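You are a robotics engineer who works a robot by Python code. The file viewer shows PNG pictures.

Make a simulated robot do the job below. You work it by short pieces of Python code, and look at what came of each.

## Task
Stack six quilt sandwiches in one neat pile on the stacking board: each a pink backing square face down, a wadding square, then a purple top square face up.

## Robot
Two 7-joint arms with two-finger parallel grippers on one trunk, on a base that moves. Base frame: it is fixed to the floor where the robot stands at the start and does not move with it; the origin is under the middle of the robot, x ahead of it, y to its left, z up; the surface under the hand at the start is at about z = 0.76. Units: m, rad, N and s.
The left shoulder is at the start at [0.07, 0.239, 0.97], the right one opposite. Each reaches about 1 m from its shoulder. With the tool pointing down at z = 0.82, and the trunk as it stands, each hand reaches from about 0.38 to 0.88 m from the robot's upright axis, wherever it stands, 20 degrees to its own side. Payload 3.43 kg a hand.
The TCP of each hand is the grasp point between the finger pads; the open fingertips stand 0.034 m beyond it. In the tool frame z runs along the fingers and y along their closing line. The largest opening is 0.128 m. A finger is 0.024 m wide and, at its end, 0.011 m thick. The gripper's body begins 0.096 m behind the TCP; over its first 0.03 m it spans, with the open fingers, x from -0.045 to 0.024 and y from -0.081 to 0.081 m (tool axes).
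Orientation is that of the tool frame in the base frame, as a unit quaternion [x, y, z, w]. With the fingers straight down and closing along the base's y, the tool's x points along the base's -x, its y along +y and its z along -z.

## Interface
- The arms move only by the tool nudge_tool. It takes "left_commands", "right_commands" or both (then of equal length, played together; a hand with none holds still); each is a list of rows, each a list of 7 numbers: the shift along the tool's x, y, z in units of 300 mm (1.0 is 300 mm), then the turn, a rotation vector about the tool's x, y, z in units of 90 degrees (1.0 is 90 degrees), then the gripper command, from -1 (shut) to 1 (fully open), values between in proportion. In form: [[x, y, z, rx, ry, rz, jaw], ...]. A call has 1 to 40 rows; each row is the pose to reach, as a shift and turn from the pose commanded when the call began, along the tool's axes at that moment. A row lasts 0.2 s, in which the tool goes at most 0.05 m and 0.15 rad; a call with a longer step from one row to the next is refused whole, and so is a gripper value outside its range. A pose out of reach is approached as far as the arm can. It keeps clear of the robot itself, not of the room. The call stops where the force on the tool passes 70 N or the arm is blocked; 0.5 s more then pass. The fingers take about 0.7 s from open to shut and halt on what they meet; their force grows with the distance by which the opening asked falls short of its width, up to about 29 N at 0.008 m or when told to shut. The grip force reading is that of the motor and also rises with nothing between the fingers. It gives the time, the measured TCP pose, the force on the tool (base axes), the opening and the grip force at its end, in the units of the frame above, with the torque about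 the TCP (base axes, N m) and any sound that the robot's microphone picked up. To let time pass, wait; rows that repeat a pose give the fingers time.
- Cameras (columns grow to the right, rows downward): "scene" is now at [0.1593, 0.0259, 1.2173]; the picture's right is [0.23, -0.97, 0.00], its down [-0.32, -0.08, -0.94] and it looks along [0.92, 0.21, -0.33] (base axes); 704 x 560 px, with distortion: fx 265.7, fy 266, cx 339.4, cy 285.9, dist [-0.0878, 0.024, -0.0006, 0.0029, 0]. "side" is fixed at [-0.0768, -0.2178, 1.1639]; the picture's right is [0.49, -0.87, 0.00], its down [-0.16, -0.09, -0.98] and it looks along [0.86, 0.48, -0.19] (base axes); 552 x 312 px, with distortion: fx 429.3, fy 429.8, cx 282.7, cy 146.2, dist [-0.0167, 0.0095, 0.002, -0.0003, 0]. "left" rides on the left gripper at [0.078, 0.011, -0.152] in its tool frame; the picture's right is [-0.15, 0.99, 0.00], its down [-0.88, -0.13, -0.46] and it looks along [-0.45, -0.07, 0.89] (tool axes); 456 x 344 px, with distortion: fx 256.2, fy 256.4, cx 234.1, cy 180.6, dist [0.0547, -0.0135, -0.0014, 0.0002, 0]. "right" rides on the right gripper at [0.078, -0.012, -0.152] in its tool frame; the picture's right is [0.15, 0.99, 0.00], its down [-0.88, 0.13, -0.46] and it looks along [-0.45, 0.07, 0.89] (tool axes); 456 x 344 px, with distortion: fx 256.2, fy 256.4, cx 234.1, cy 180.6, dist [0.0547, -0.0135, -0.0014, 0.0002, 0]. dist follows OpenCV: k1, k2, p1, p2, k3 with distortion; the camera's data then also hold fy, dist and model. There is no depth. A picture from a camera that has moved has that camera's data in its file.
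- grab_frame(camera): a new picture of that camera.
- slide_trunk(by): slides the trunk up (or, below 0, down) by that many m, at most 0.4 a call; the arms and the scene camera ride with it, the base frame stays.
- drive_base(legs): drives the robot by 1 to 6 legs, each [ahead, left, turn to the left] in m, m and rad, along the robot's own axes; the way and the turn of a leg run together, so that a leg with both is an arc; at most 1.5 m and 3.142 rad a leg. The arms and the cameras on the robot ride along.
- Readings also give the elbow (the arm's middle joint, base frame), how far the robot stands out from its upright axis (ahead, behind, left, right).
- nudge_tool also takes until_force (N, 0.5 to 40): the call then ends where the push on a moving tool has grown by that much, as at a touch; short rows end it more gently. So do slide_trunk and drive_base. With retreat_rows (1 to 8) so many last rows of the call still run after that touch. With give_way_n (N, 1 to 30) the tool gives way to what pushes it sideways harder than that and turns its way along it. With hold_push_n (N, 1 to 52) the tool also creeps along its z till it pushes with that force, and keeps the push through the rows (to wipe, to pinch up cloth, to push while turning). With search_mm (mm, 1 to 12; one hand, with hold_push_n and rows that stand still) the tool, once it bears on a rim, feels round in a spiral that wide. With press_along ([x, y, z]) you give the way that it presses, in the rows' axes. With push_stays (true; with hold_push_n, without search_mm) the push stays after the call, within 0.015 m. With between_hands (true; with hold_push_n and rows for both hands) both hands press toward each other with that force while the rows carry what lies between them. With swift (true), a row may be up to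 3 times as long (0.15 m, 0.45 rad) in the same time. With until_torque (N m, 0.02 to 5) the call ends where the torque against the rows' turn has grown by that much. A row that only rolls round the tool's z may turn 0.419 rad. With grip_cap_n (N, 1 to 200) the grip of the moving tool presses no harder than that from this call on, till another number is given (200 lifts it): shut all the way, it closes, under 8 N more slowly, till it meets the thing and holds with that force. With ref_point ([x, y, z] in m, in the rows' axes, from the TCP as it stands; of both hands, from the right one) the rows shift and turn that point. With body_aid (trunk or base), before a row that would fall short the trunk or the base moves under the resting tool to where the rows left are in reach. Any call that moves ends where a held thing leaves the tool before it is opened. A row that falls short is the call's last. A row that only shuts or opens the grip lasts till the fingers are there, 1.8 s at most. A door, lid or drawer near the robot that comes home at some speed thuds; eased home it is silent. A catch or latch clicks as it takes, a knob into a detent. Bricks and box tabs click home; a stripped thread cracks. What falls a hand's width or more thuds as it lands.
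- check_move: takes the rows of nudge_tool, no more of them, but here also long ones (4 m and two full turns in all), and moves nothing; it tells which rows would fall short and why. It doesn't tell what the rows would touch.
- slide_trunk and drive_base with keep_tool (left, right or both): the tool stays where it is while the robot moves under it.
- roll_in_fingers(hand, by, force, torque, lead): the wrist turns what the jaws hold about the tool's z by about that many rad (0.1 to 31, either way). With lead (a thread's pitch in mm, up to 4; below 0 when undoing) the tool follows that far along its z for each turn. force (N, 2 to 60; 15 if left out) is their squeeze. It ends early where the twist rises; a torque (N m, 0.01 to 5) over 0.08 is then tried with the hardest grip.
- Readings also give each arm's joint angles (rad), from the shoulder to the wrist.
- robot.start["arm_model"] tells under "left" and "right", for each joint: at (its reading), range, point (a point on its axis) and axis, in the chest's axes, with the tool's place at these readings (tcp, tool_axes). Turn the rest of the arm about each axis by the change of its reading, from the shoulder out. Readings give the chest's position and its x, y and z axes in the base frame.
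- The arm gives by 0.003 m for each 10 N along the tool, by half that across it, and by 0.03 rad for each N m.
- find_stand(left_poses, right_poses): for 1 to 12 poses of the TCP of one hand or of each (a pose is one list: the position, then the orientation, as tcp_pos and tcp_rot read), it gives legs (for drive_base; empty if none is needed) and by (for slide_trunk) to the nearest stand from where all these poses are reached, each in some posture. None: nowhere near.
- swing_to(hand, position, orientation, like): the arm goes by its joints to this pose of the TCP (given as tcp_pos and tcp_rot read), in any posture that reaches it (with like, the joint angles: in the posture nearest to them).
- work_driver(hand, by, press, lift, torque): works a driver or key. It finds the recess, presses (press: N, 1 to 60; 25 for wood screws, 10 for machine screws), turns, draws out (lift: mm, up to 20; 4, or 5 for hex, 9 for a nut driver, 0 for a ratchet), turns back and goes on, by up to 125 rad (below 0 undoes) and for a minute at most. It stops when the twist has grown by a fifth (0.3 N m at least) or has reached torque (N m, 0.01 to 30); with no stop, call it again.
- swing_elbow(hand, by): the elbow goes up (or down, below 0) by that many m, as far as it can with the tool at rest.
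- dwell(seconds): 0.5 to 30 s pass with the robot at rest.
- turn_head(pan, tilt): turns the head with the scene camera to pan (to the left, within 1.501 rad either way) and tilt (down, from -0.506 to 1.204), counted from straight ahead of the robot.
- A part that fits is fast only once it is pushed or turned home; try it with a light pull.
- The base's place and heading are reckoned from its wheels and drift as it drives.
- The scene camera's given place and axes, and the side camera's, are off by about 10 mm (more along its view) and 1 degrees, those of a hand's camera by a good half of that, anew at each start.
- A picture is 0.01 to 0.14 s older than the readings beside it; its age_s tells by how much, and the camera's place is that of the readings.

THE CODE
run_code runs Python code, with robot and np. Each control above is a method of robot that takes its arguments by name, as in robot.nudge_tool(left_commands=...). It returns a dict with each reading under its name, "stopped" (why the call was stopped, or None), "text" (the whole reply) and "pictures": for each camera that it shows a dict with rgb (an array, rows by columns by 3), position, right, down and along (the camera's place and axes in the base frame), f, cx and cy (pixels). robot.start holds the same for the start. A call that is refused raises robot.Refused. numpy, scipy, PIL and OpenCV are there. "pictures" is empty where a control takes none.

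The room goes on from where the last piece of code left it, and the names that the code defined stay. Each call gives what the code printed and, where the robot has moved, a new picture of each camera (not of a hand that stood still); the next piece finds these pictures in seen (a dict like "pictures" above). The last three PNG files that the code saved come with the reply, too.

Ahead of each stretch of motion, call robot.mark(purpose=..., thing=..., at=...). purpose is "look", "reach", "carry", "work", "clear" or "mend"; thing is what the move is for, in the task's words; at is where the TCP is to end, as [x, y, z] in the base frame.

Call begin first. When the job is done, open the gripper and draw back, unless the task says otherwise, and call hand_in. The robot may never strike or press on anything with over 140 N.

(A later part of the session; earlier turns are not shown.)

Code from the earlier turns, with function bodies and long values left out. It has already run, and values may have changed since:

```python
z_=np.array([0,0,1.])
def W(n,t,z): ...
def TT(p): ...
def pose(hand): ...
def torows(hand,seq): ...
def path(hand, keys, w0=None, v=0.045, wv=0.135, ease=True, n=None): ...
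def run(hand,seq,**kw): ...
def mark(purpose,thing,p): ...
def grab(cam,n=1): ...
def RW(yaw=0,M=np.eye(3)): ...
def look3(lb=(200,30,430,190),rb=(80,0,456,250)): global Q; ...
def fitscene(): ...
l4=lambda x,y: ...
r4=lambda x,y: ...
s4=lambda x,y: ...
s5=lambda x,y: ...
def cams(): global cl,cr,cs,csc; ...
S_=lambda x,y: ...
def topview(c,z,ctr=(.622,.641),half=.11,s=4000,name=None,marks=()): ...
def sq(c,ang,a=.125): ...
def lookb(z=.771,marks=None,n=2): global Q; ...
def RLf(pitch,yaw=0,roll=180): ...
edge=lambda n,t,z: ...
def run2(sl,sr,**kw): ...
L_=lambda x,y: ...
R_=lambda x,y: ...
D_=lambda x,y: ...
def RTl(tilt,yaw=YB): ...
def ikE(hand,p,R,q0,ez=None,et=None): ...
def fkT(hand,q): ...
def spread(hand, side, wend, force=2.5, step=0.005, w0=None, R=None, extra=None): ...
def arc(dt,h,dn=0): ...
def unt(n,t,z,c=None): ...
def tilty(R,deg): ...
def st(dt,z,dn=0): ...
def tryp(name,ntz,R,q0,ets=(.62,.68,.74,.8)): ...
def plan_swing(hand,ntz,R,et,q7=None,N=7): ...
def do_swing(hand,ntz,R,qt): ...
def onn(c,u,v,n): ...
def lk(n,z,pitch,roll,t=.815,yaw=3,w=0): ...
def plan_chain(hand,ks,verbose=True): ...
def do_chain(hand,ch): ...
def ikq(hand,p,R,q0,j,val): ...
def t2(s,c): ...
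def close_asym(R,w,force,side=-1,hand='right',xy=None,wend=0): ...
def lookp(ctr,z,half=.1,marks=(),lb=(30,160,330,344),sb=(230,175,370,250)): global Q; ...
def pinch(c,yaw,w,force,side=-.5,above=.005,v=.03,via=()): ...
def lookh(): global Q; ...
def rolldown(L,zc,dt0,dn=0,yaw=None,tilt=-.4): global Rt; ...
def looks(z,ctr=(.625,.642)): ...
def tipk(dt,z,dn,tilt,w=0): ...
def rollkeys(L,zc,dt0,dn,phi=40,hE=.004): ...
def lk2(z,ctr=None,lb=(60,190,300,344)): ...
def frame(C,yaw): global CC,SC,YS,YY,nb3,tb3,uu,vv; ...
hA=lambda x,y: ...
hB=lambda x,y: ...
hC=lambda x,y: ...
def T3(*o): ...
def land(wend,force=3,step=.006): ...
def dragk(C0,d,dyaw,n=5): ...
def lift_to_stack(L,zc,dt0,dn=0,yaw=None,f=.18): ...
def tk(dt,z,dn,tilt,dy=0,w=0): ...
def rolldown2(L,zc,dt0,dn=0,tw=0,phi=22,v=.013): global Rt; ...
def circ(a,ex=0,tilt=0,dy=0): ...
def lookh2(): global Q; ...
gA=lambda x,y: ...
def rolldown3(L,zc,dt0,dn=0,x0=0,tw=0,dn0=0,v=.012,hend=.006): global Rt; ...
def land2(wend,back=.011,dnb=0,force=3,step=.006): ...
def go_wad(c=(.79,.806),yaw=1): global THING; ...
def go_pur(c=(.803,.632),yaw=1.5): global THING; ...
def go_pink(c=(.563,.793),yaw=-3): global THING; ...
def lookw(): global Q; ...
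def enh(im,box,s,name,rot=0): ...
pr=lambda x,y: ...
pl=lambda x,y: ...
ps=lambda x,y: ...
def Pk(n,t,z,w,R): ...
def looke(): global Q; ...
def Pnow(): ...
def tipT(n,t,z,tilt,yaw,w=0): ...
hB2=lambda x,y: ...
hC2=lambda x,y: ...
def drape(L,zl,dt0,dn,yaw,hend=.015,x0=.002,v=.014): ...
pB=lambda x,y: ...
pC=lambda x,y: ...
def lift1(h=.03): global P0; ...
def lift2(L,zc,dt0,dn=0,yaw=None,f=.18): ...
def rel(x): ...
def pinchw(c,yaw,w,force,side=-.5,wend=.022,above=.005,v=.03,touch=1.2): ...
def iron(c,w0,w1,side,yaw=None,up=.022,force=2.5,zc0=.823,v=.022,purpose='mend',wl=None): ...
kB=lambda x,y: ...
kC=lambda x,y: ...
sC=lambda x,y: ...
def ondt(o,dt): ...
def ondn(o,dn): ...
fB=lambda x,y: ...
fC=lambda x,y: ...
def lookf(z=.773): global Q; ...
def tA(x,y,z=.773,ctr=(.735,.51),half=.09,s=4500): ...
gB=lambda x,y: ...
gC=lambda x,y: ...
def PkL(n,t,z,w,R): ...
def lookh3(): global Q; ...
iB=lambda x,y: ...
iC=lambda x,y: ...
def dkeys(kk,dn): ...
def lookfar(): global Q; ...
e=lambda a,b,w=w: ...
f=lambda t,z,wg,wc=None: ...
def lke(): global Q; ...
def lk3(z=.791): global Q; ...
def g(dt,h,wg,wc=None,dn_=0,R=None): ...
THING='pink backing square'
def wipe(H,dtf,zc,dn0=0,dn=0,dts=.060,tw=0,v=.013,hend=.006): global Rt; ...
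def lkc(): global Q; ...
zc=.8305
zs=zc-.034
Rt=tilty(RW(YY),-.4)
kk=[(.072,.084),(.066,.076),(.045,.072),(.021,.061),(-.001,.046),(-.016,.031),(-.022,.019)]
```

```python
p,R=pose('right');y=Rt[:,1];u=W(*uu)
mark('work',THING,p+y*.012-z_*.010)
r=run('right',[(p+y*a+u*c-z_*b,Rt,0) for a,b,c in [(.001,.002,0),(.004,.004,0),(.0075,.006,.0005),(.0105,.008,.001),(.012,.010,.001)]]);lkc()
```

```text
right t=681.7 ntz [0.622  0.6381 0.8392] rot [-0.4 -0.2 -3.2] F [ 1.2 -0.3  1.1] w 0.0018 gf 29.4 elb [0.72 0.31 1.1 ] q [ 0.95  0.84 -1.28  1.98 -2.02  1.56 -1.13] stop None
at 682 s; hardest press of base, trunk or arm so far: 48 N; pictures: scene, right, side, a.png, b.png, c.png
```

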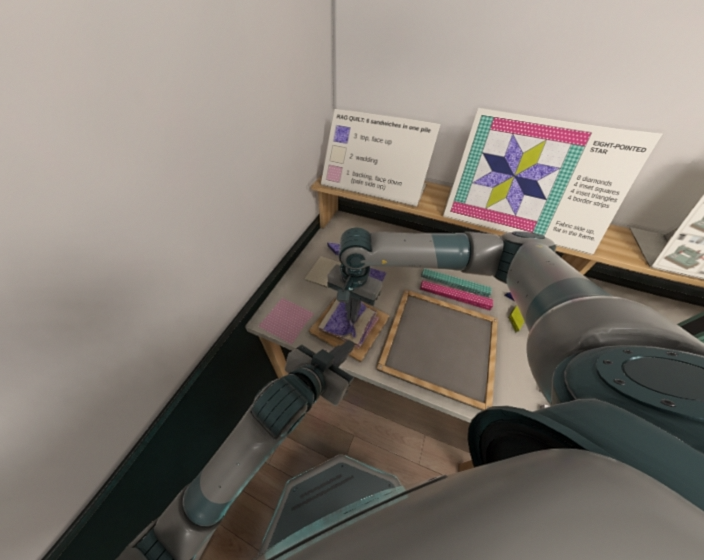

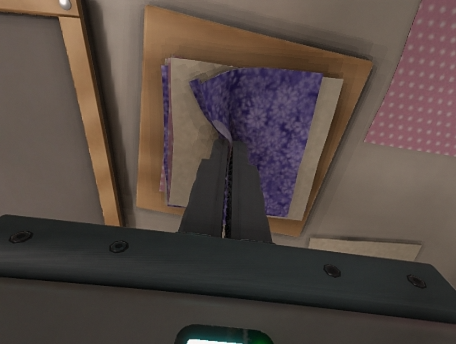

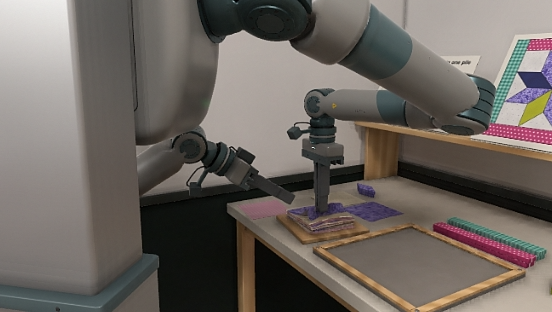

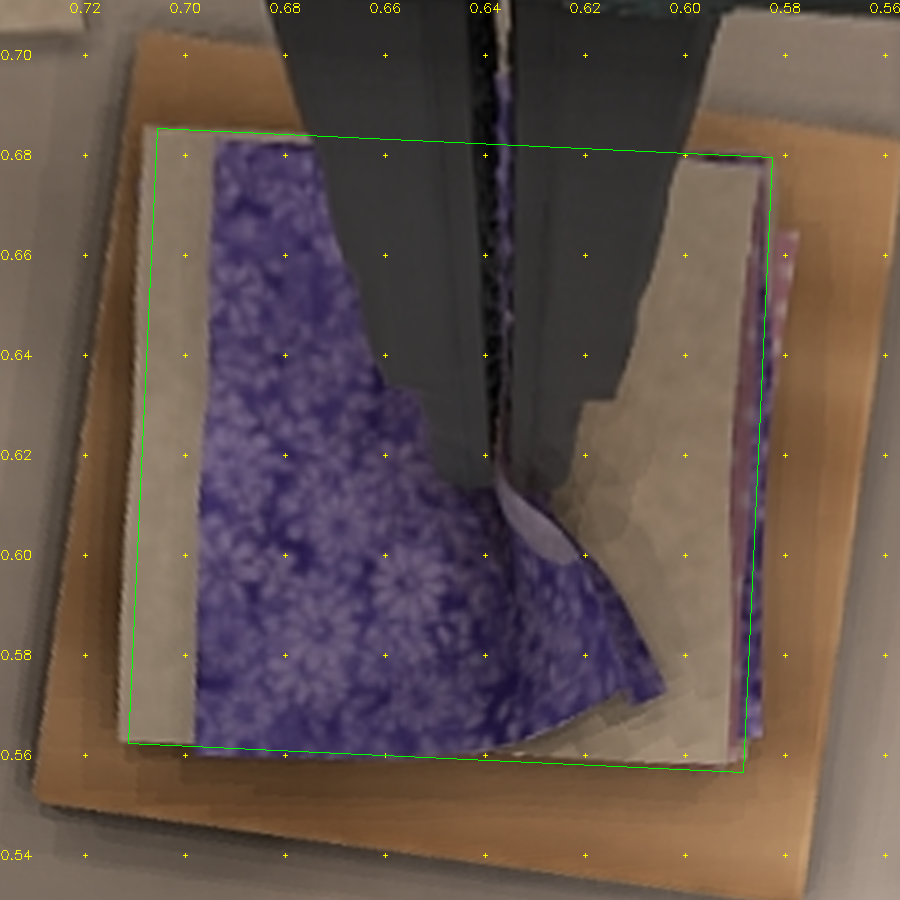

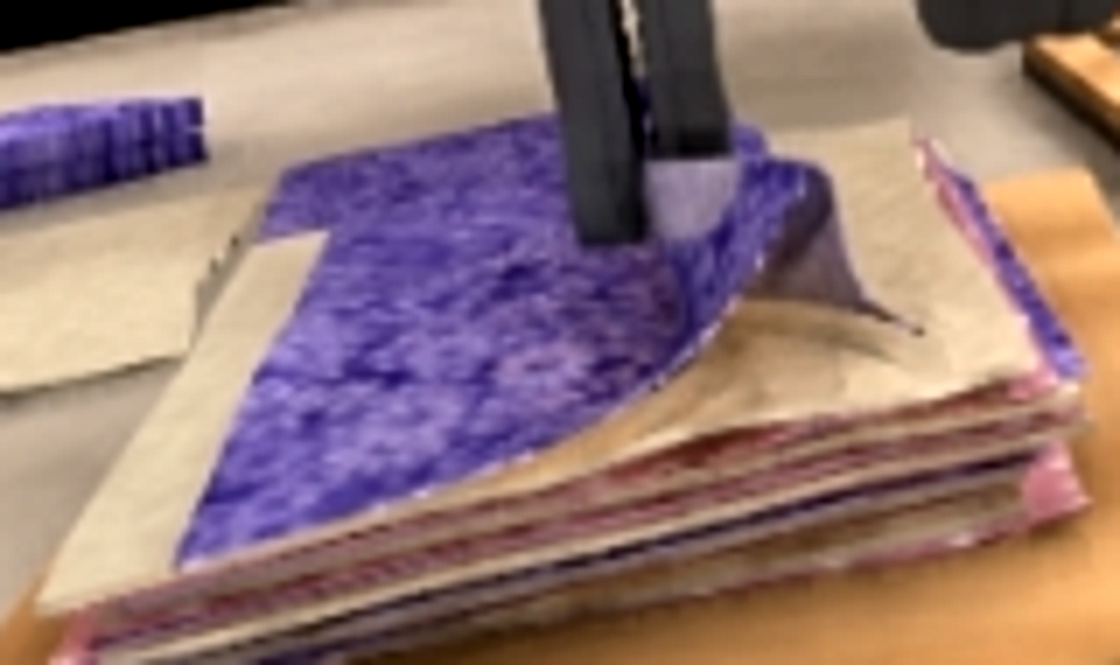

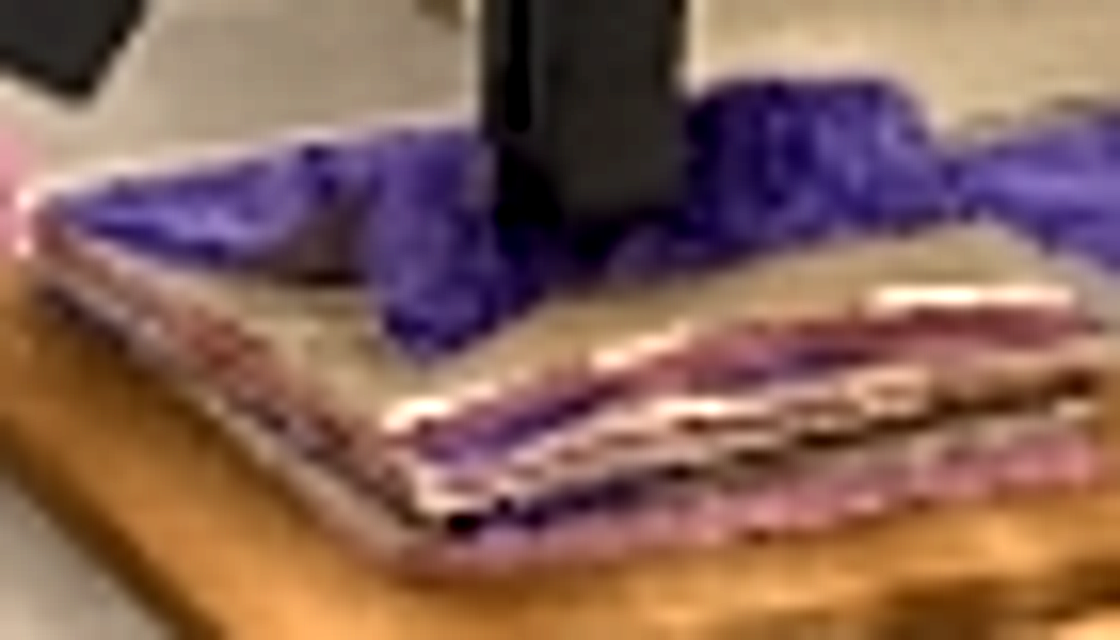

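```python
kk=[(-.004,.030),(.018,.060),(.045,.084),(.070,.091),(.074,.083),(.066,.075),(.048,.068),(.033,.056),(.020,.042),(.007,.028),(-.002,.018)]
mark('mend',THING,st(-.019,zc,0))
r=run('right',path('right',[tk(x,zs+h,0,0) for x,h in kk],w0=0,v=.014,wv=.07));lkc()
```

```text
right t=685.7 ntz [0.6197 0.6453 0.8466] rot [ 0.1  0.1 -2.6] F [-0.8 -0.6 -0.6] w 0.0018 gf 29.8 elb [0.72 0.32 1.1 ] q [ 0.96  0.84 -1.28  1.98 -2.    1.57 -1.14] stop None
at 686 s; hardest press of base, trunk or arm so far: 48 N; pictures: scene, right, side, a.png, b.png, c.png
```

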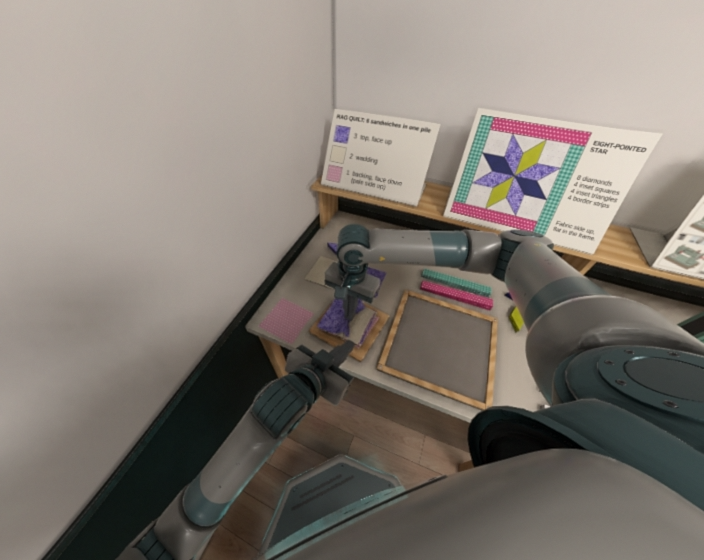

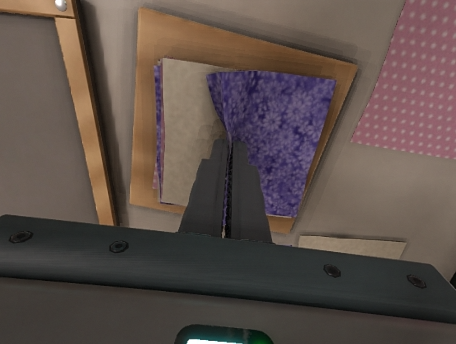

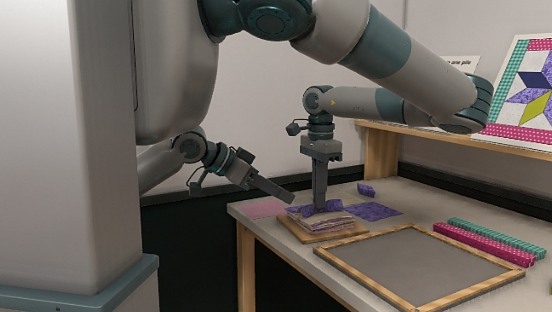

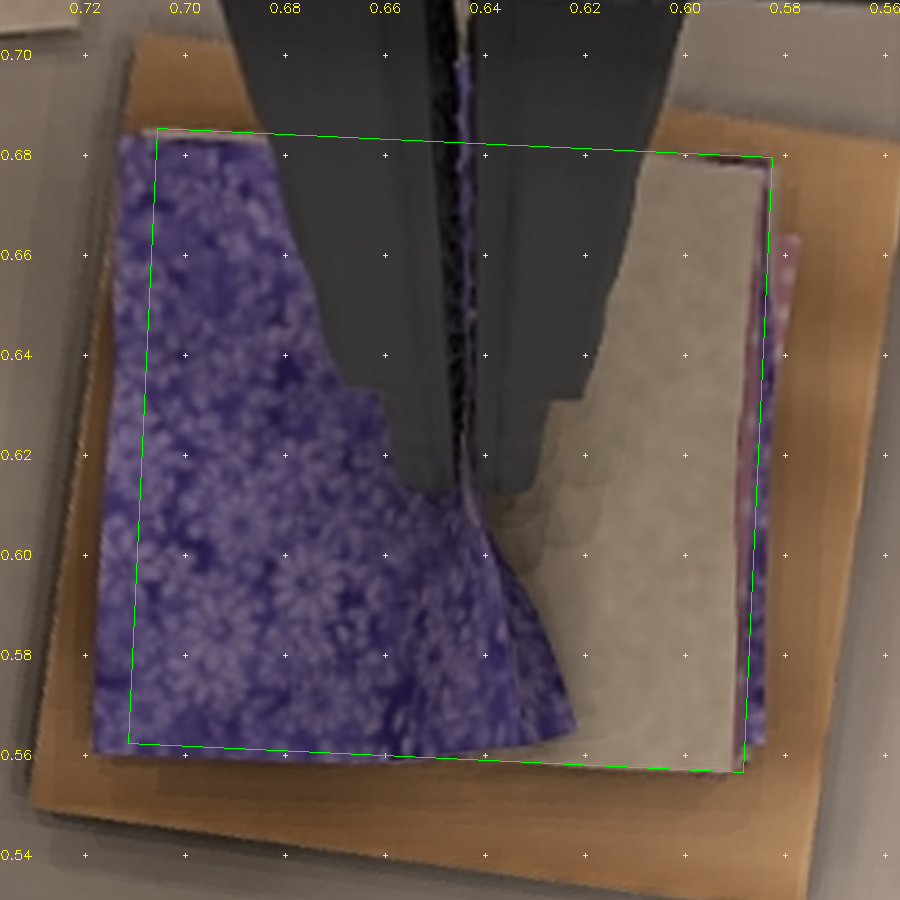

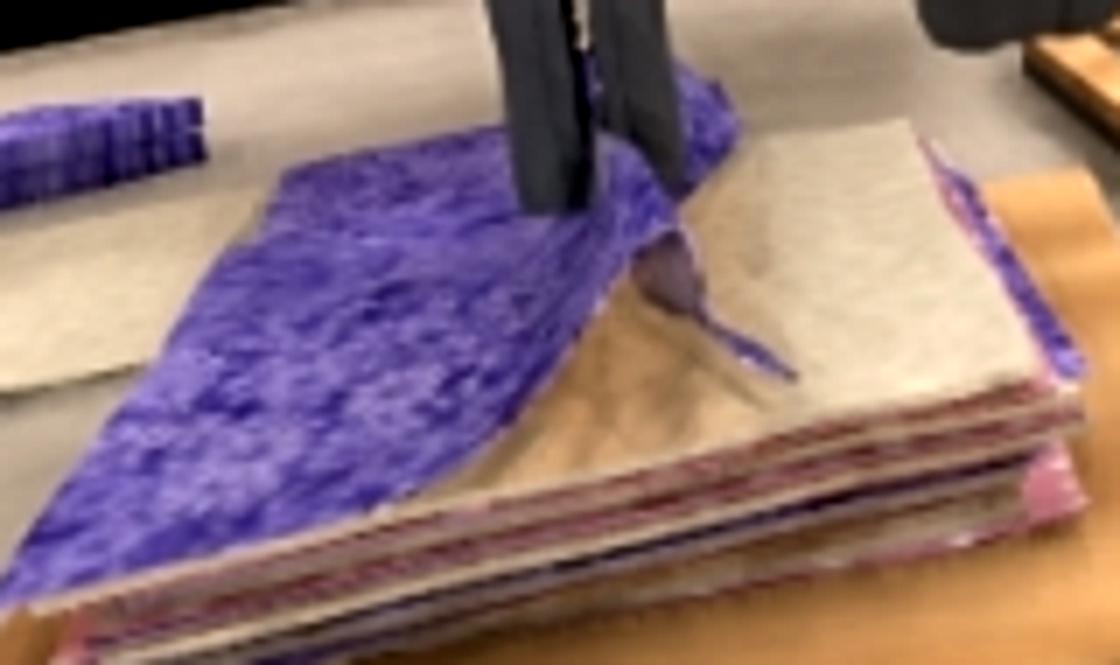

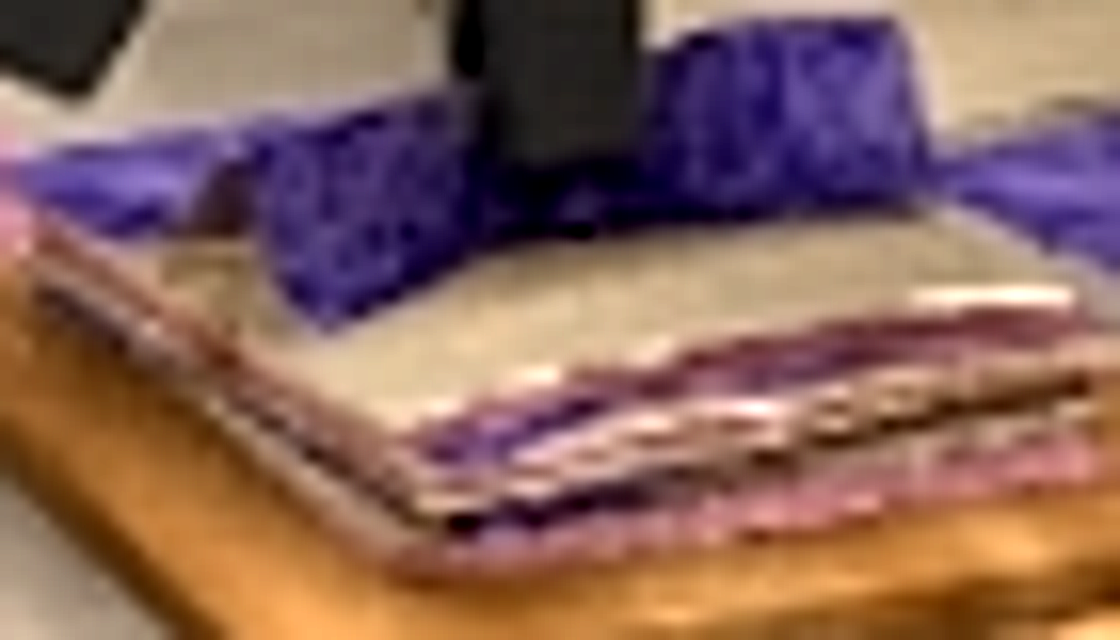

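```python
p,R=pose('right');y=Rt[:,1]
mark('work',THING,st(-.019,zc,0))
r=run('right',[(p+y*a-z_*b,Rt,0) for a,b in [(.001,.002),(.004,.004),(.008,.0065),(.0115,.0095),(.013,.0135)]]);lkc()
```

```text
right t=687.2 ntz [0.6204 0.6581 0.8375] rot [-0.1  0.1 -2.3] F [0.  2.4 5. ] w 0.0018 gf 28.7 elb [0.71 0.33 1.09] q [ 0.96  0.8  -1.28  1.93 -2.02  1.56 -1.15] stop None
at 687 s; hardest press of base, trunk or arm so far: 48 N; pictures: scene, right, side, a.png, b.png, c.png
```

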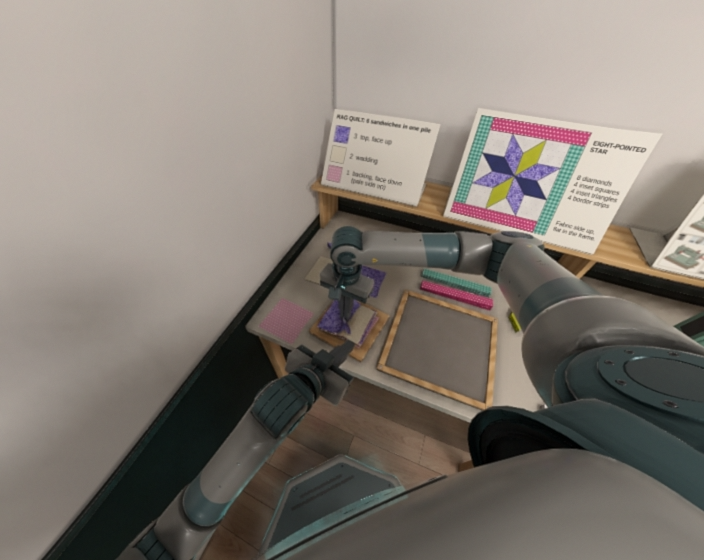

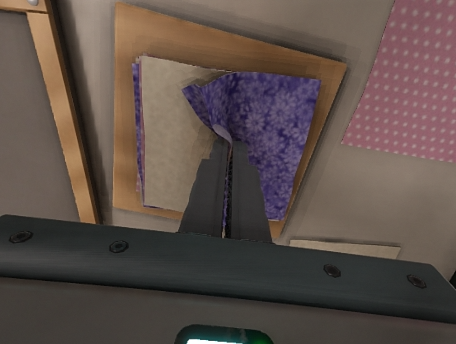

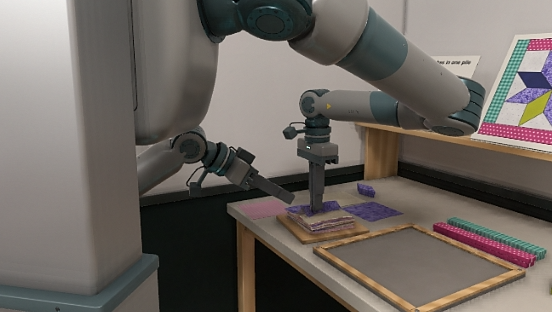

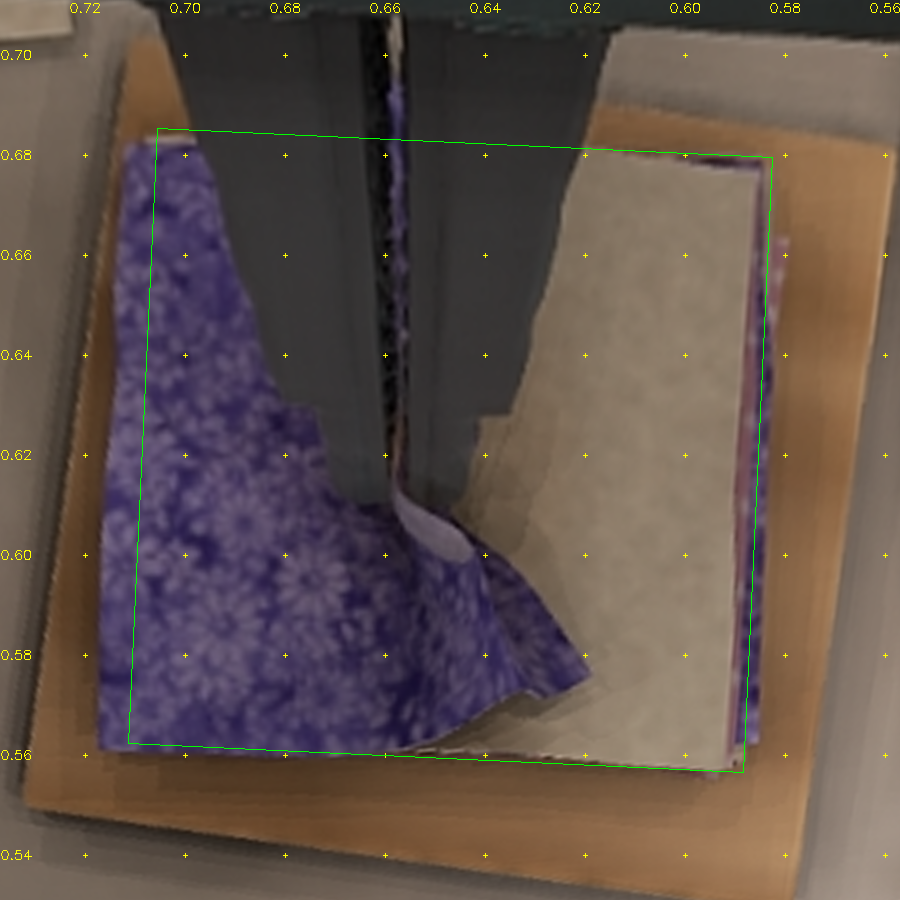

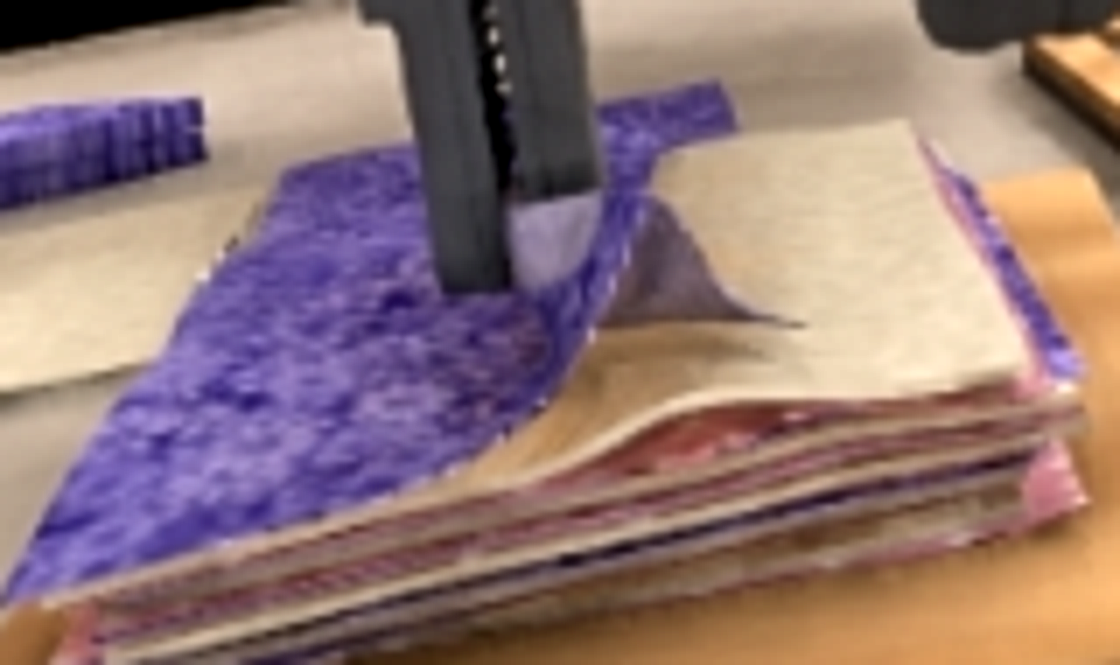

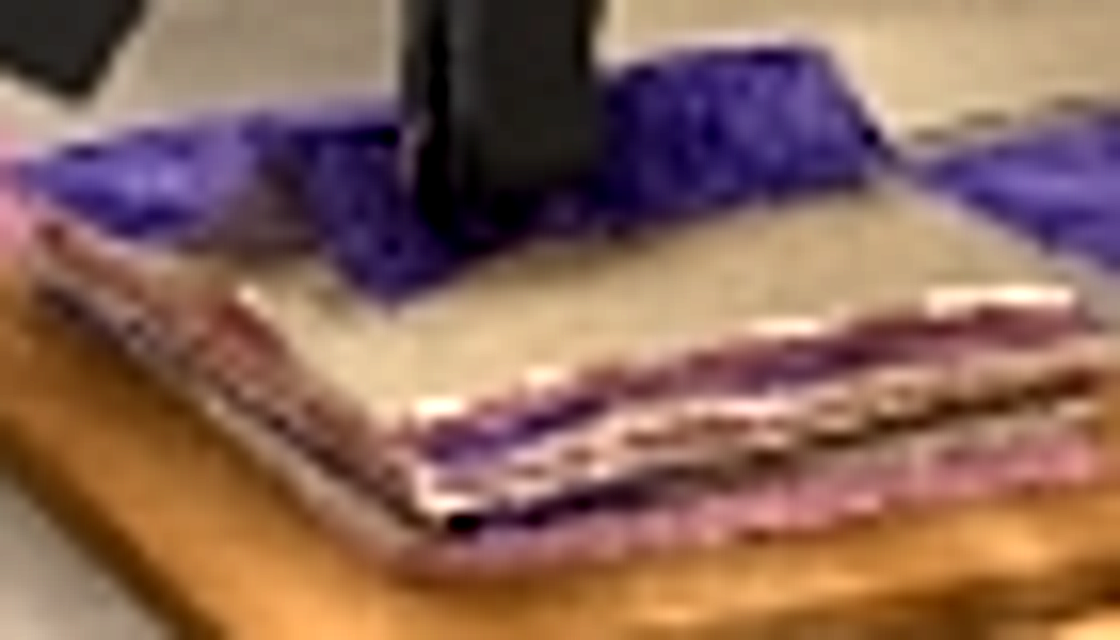

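```python
print([j['range'] for j in robot.start['arm_model']['right']['joints']] if 'joints' in robot.start['arm_model']['right'] else robot.start['arm_model']['right'].keys())
for ti in (20,30,40,50):
    seq=path('right',[tk(.017,zs+.007,0,ti)],w0=0)
    print(ti,robot.check_move(right_commands=torows('right',seq))['text'][:300])
Q={k:grab(k,12) for k in ['right','left','side']};cams()
enh(Q['right']['rgb'],(170,70,280,170),9,'a.png');enh(Q['left']['rgb'],(125,195,215,265),12,'b.png',180);enh(Q['side']['rgb'],(290,195,350,230),18,'c.png')
```

```text
dict_keys(['at', 'range', 'point', 'axis', 'slides', 'tcp', 'tool_axes'])
20 every row is in reach
30 every row is in reach
40 every row is in reach
50 every row is in reach
at 687 s; hardest press of base, trunk or arm so far: 48 N; pictures: scene, side, a.png, b.png, c.png
```

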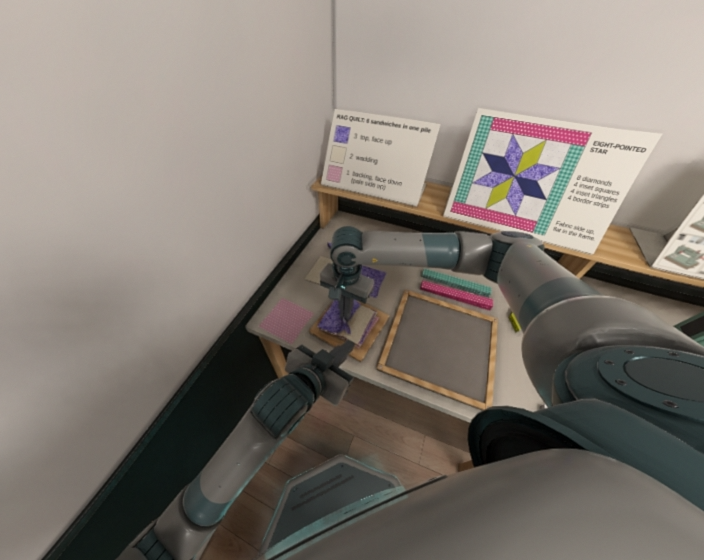

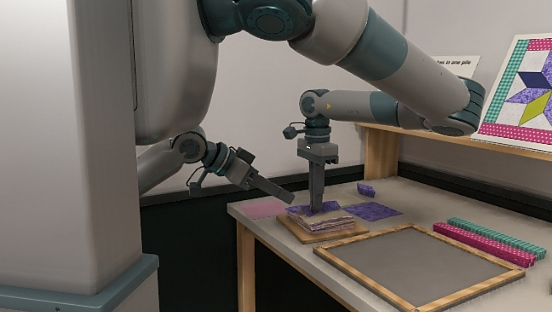

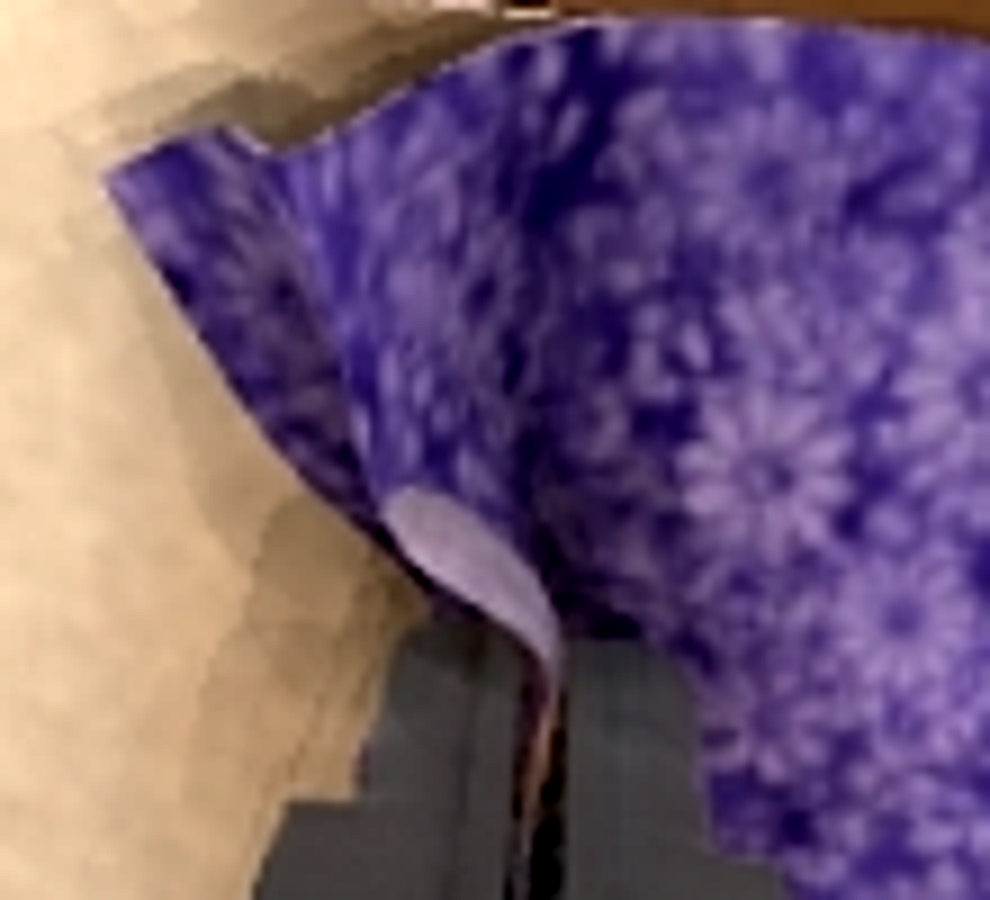

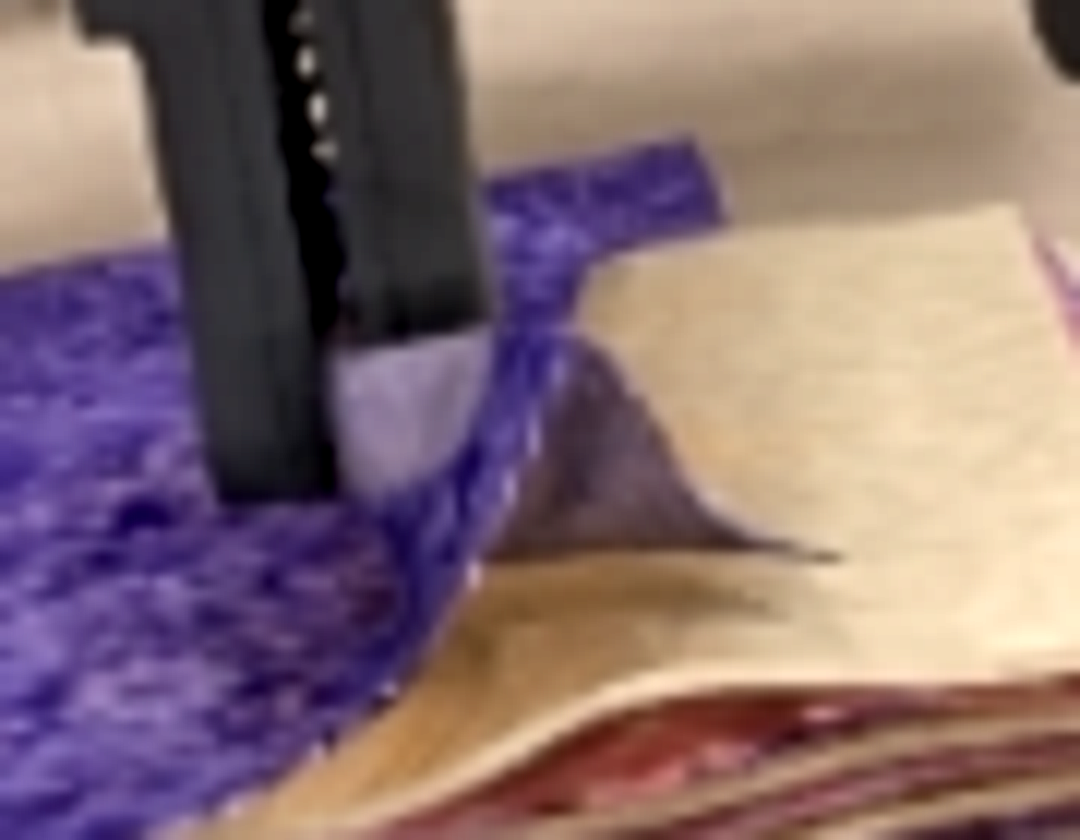

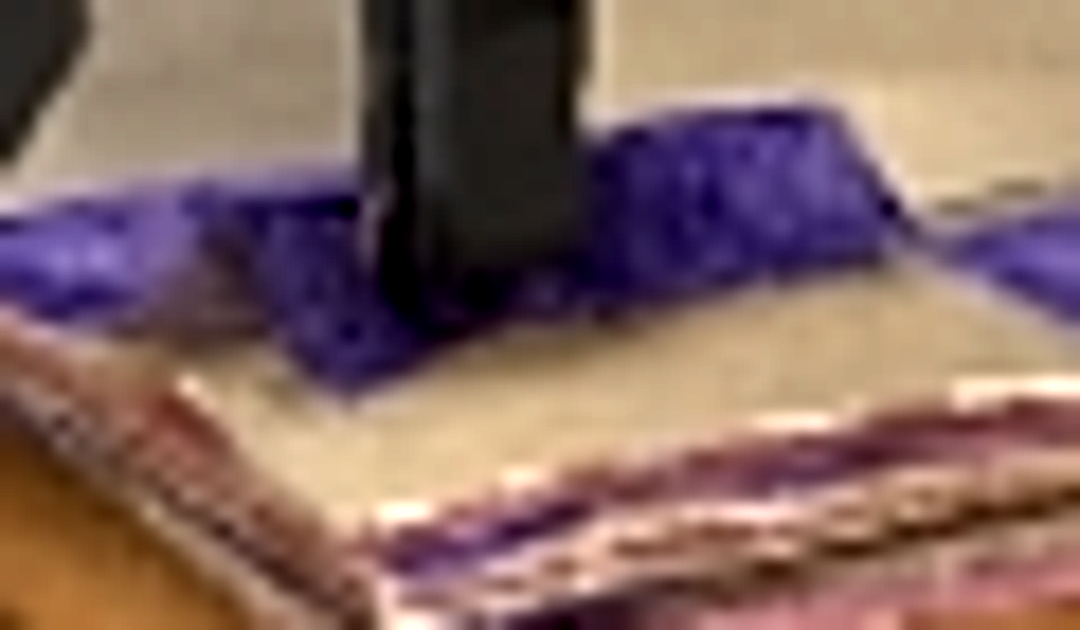

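```python
p,R=pose('right');y=Rt[:,1]
r=run('right',[(p+y*a-z_*b,Rt,0) for a,b in [(.002,0),(.0045,.0005),(.006,.002),(.007,.0035)]]);lkc()
```

```text
right t=688.4 ntz [0.6203 0.6646 0.8311] rot [-0.8 -0.2 -2.9] F [ 0.8 -0.6  1.1] w 0.0018 gf 29.4 elb [0.71 0.34 1.09] q [ 0.96  0.78 -1.29  1.91 -2.02  1.57 -1.14] stop None
at 688 s; hardest press of base, trunk or arm so far: 48 N; pictures: scene, right, side, a.png, b.png, c.png
```

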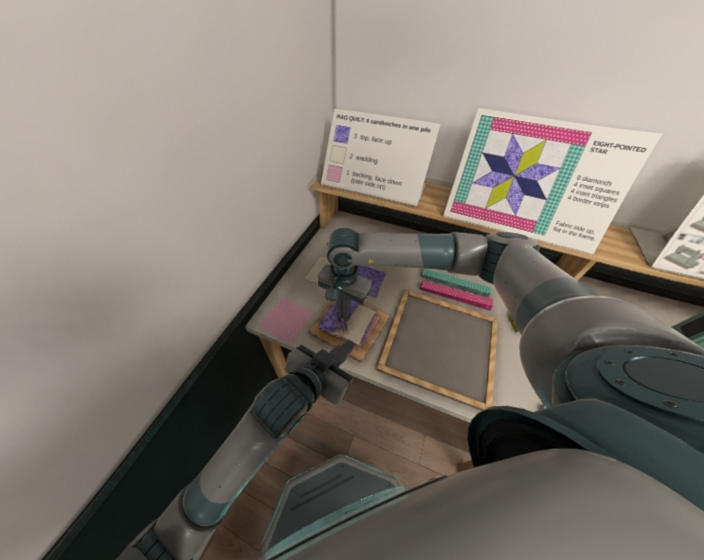

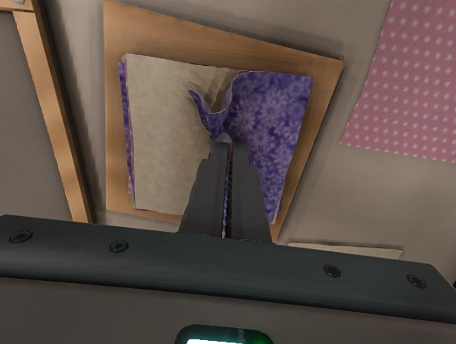

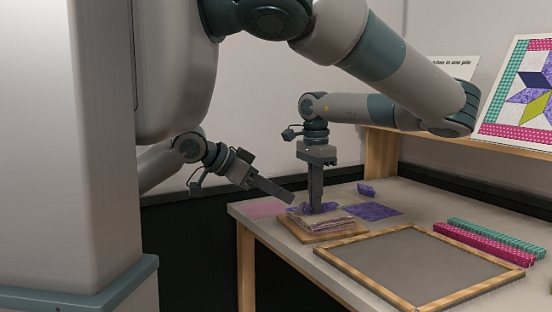

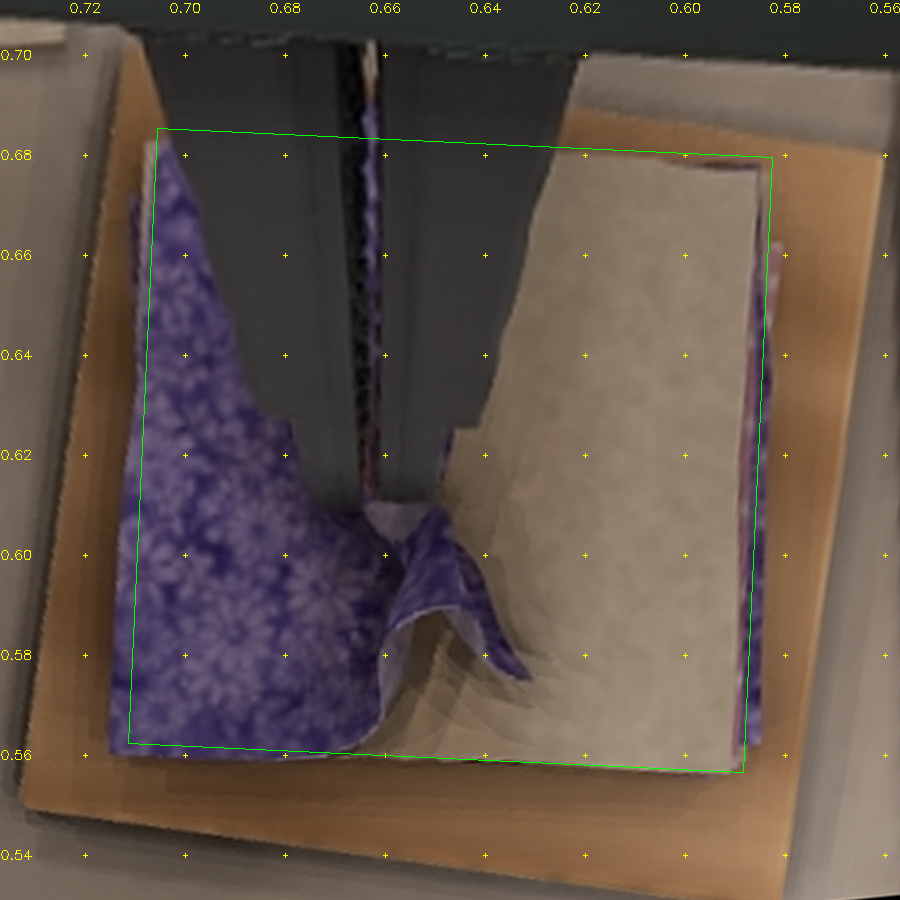

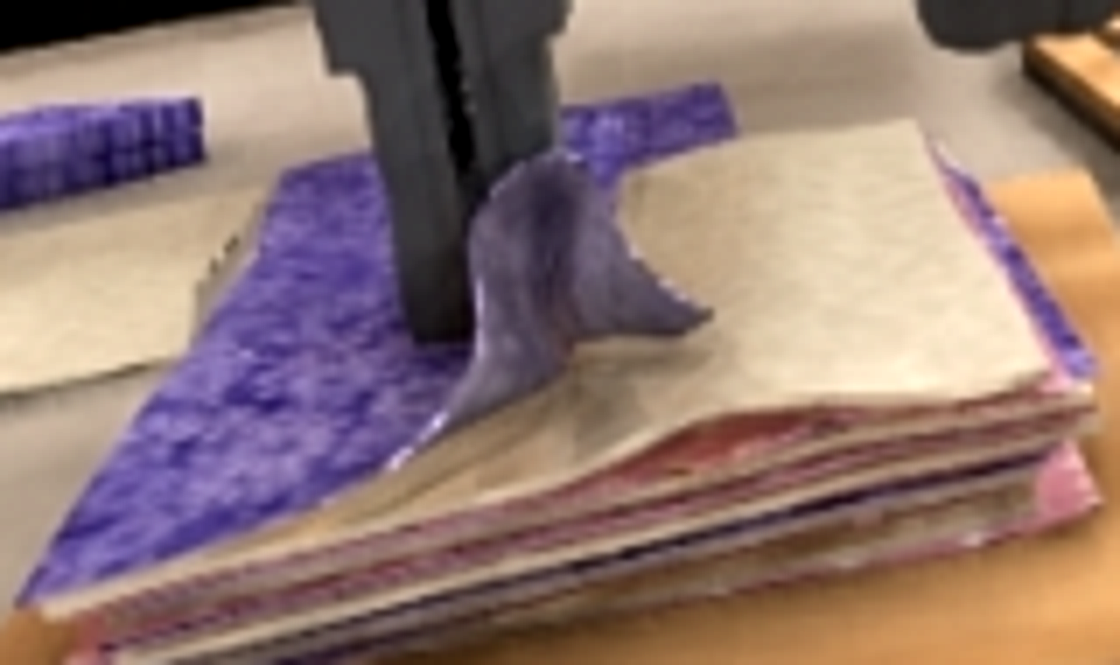

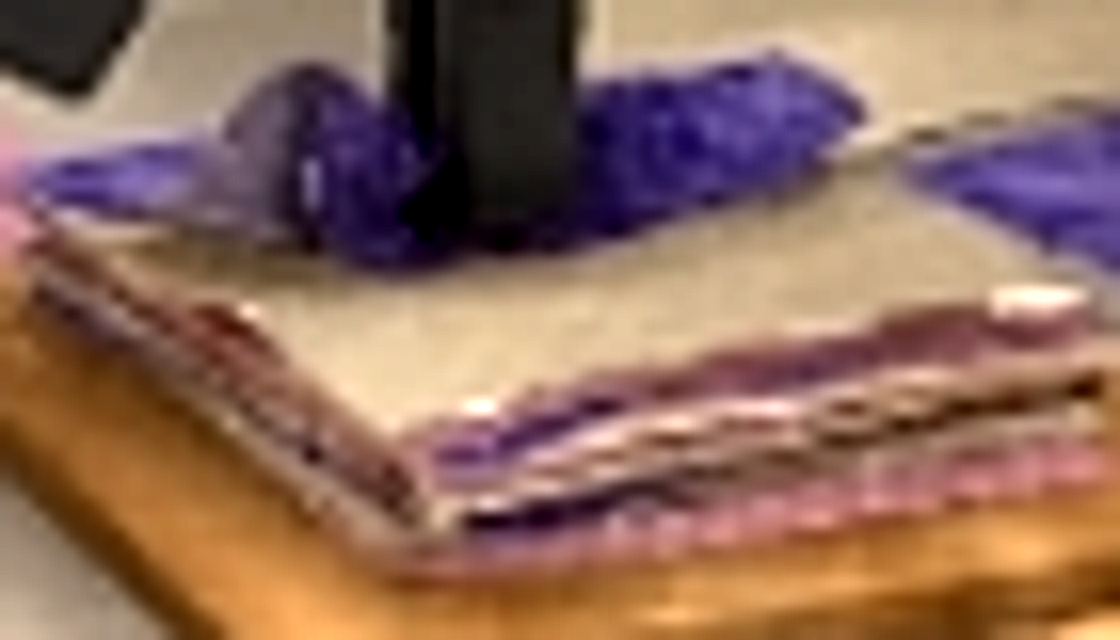

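```python
p,R=pose('right')
mark('work',THING,p-Rt[:,1]*.031)
r=run('right',[(p-z_*.006,Rt,0)],until_force=1.2)
r=spread('right',-1,.036,force=2.8,step=.006,R=Rt);lkc()
```

```text
right t=689.4 ntz [0.6197 0.666  0.8298] rot [-0.7 -0.1 -2.9] F [ 0.5 -1.5  1.5] w 0.0018 gf 29.0 elb [0.71 0.34 1.09] q [ 0.96  0.78 -1.29  1.9  -2.02  1.56 -1.15] stop stopped in row 1 (right hand): the force on the tool changed by as much as was asked; the commanded pose now lies on the row's line, as far along as the tool got
right t=691.0 ntz [0.6194 0.6477 0.8284] rot [-0.3  0.2 -2.9] F [0.  1.3 2.4] w 0.0353 gf 0.0 elb [0.72 0.33 1.09] q [ 0.94  0.82 -1.29  1.94 -2.02  1.55 -1.14] stop None
at 691 s; hardest press of base, trunk or arm so far: 48 N; pictures: scene, right, side, a.png, b.png, c.png
```

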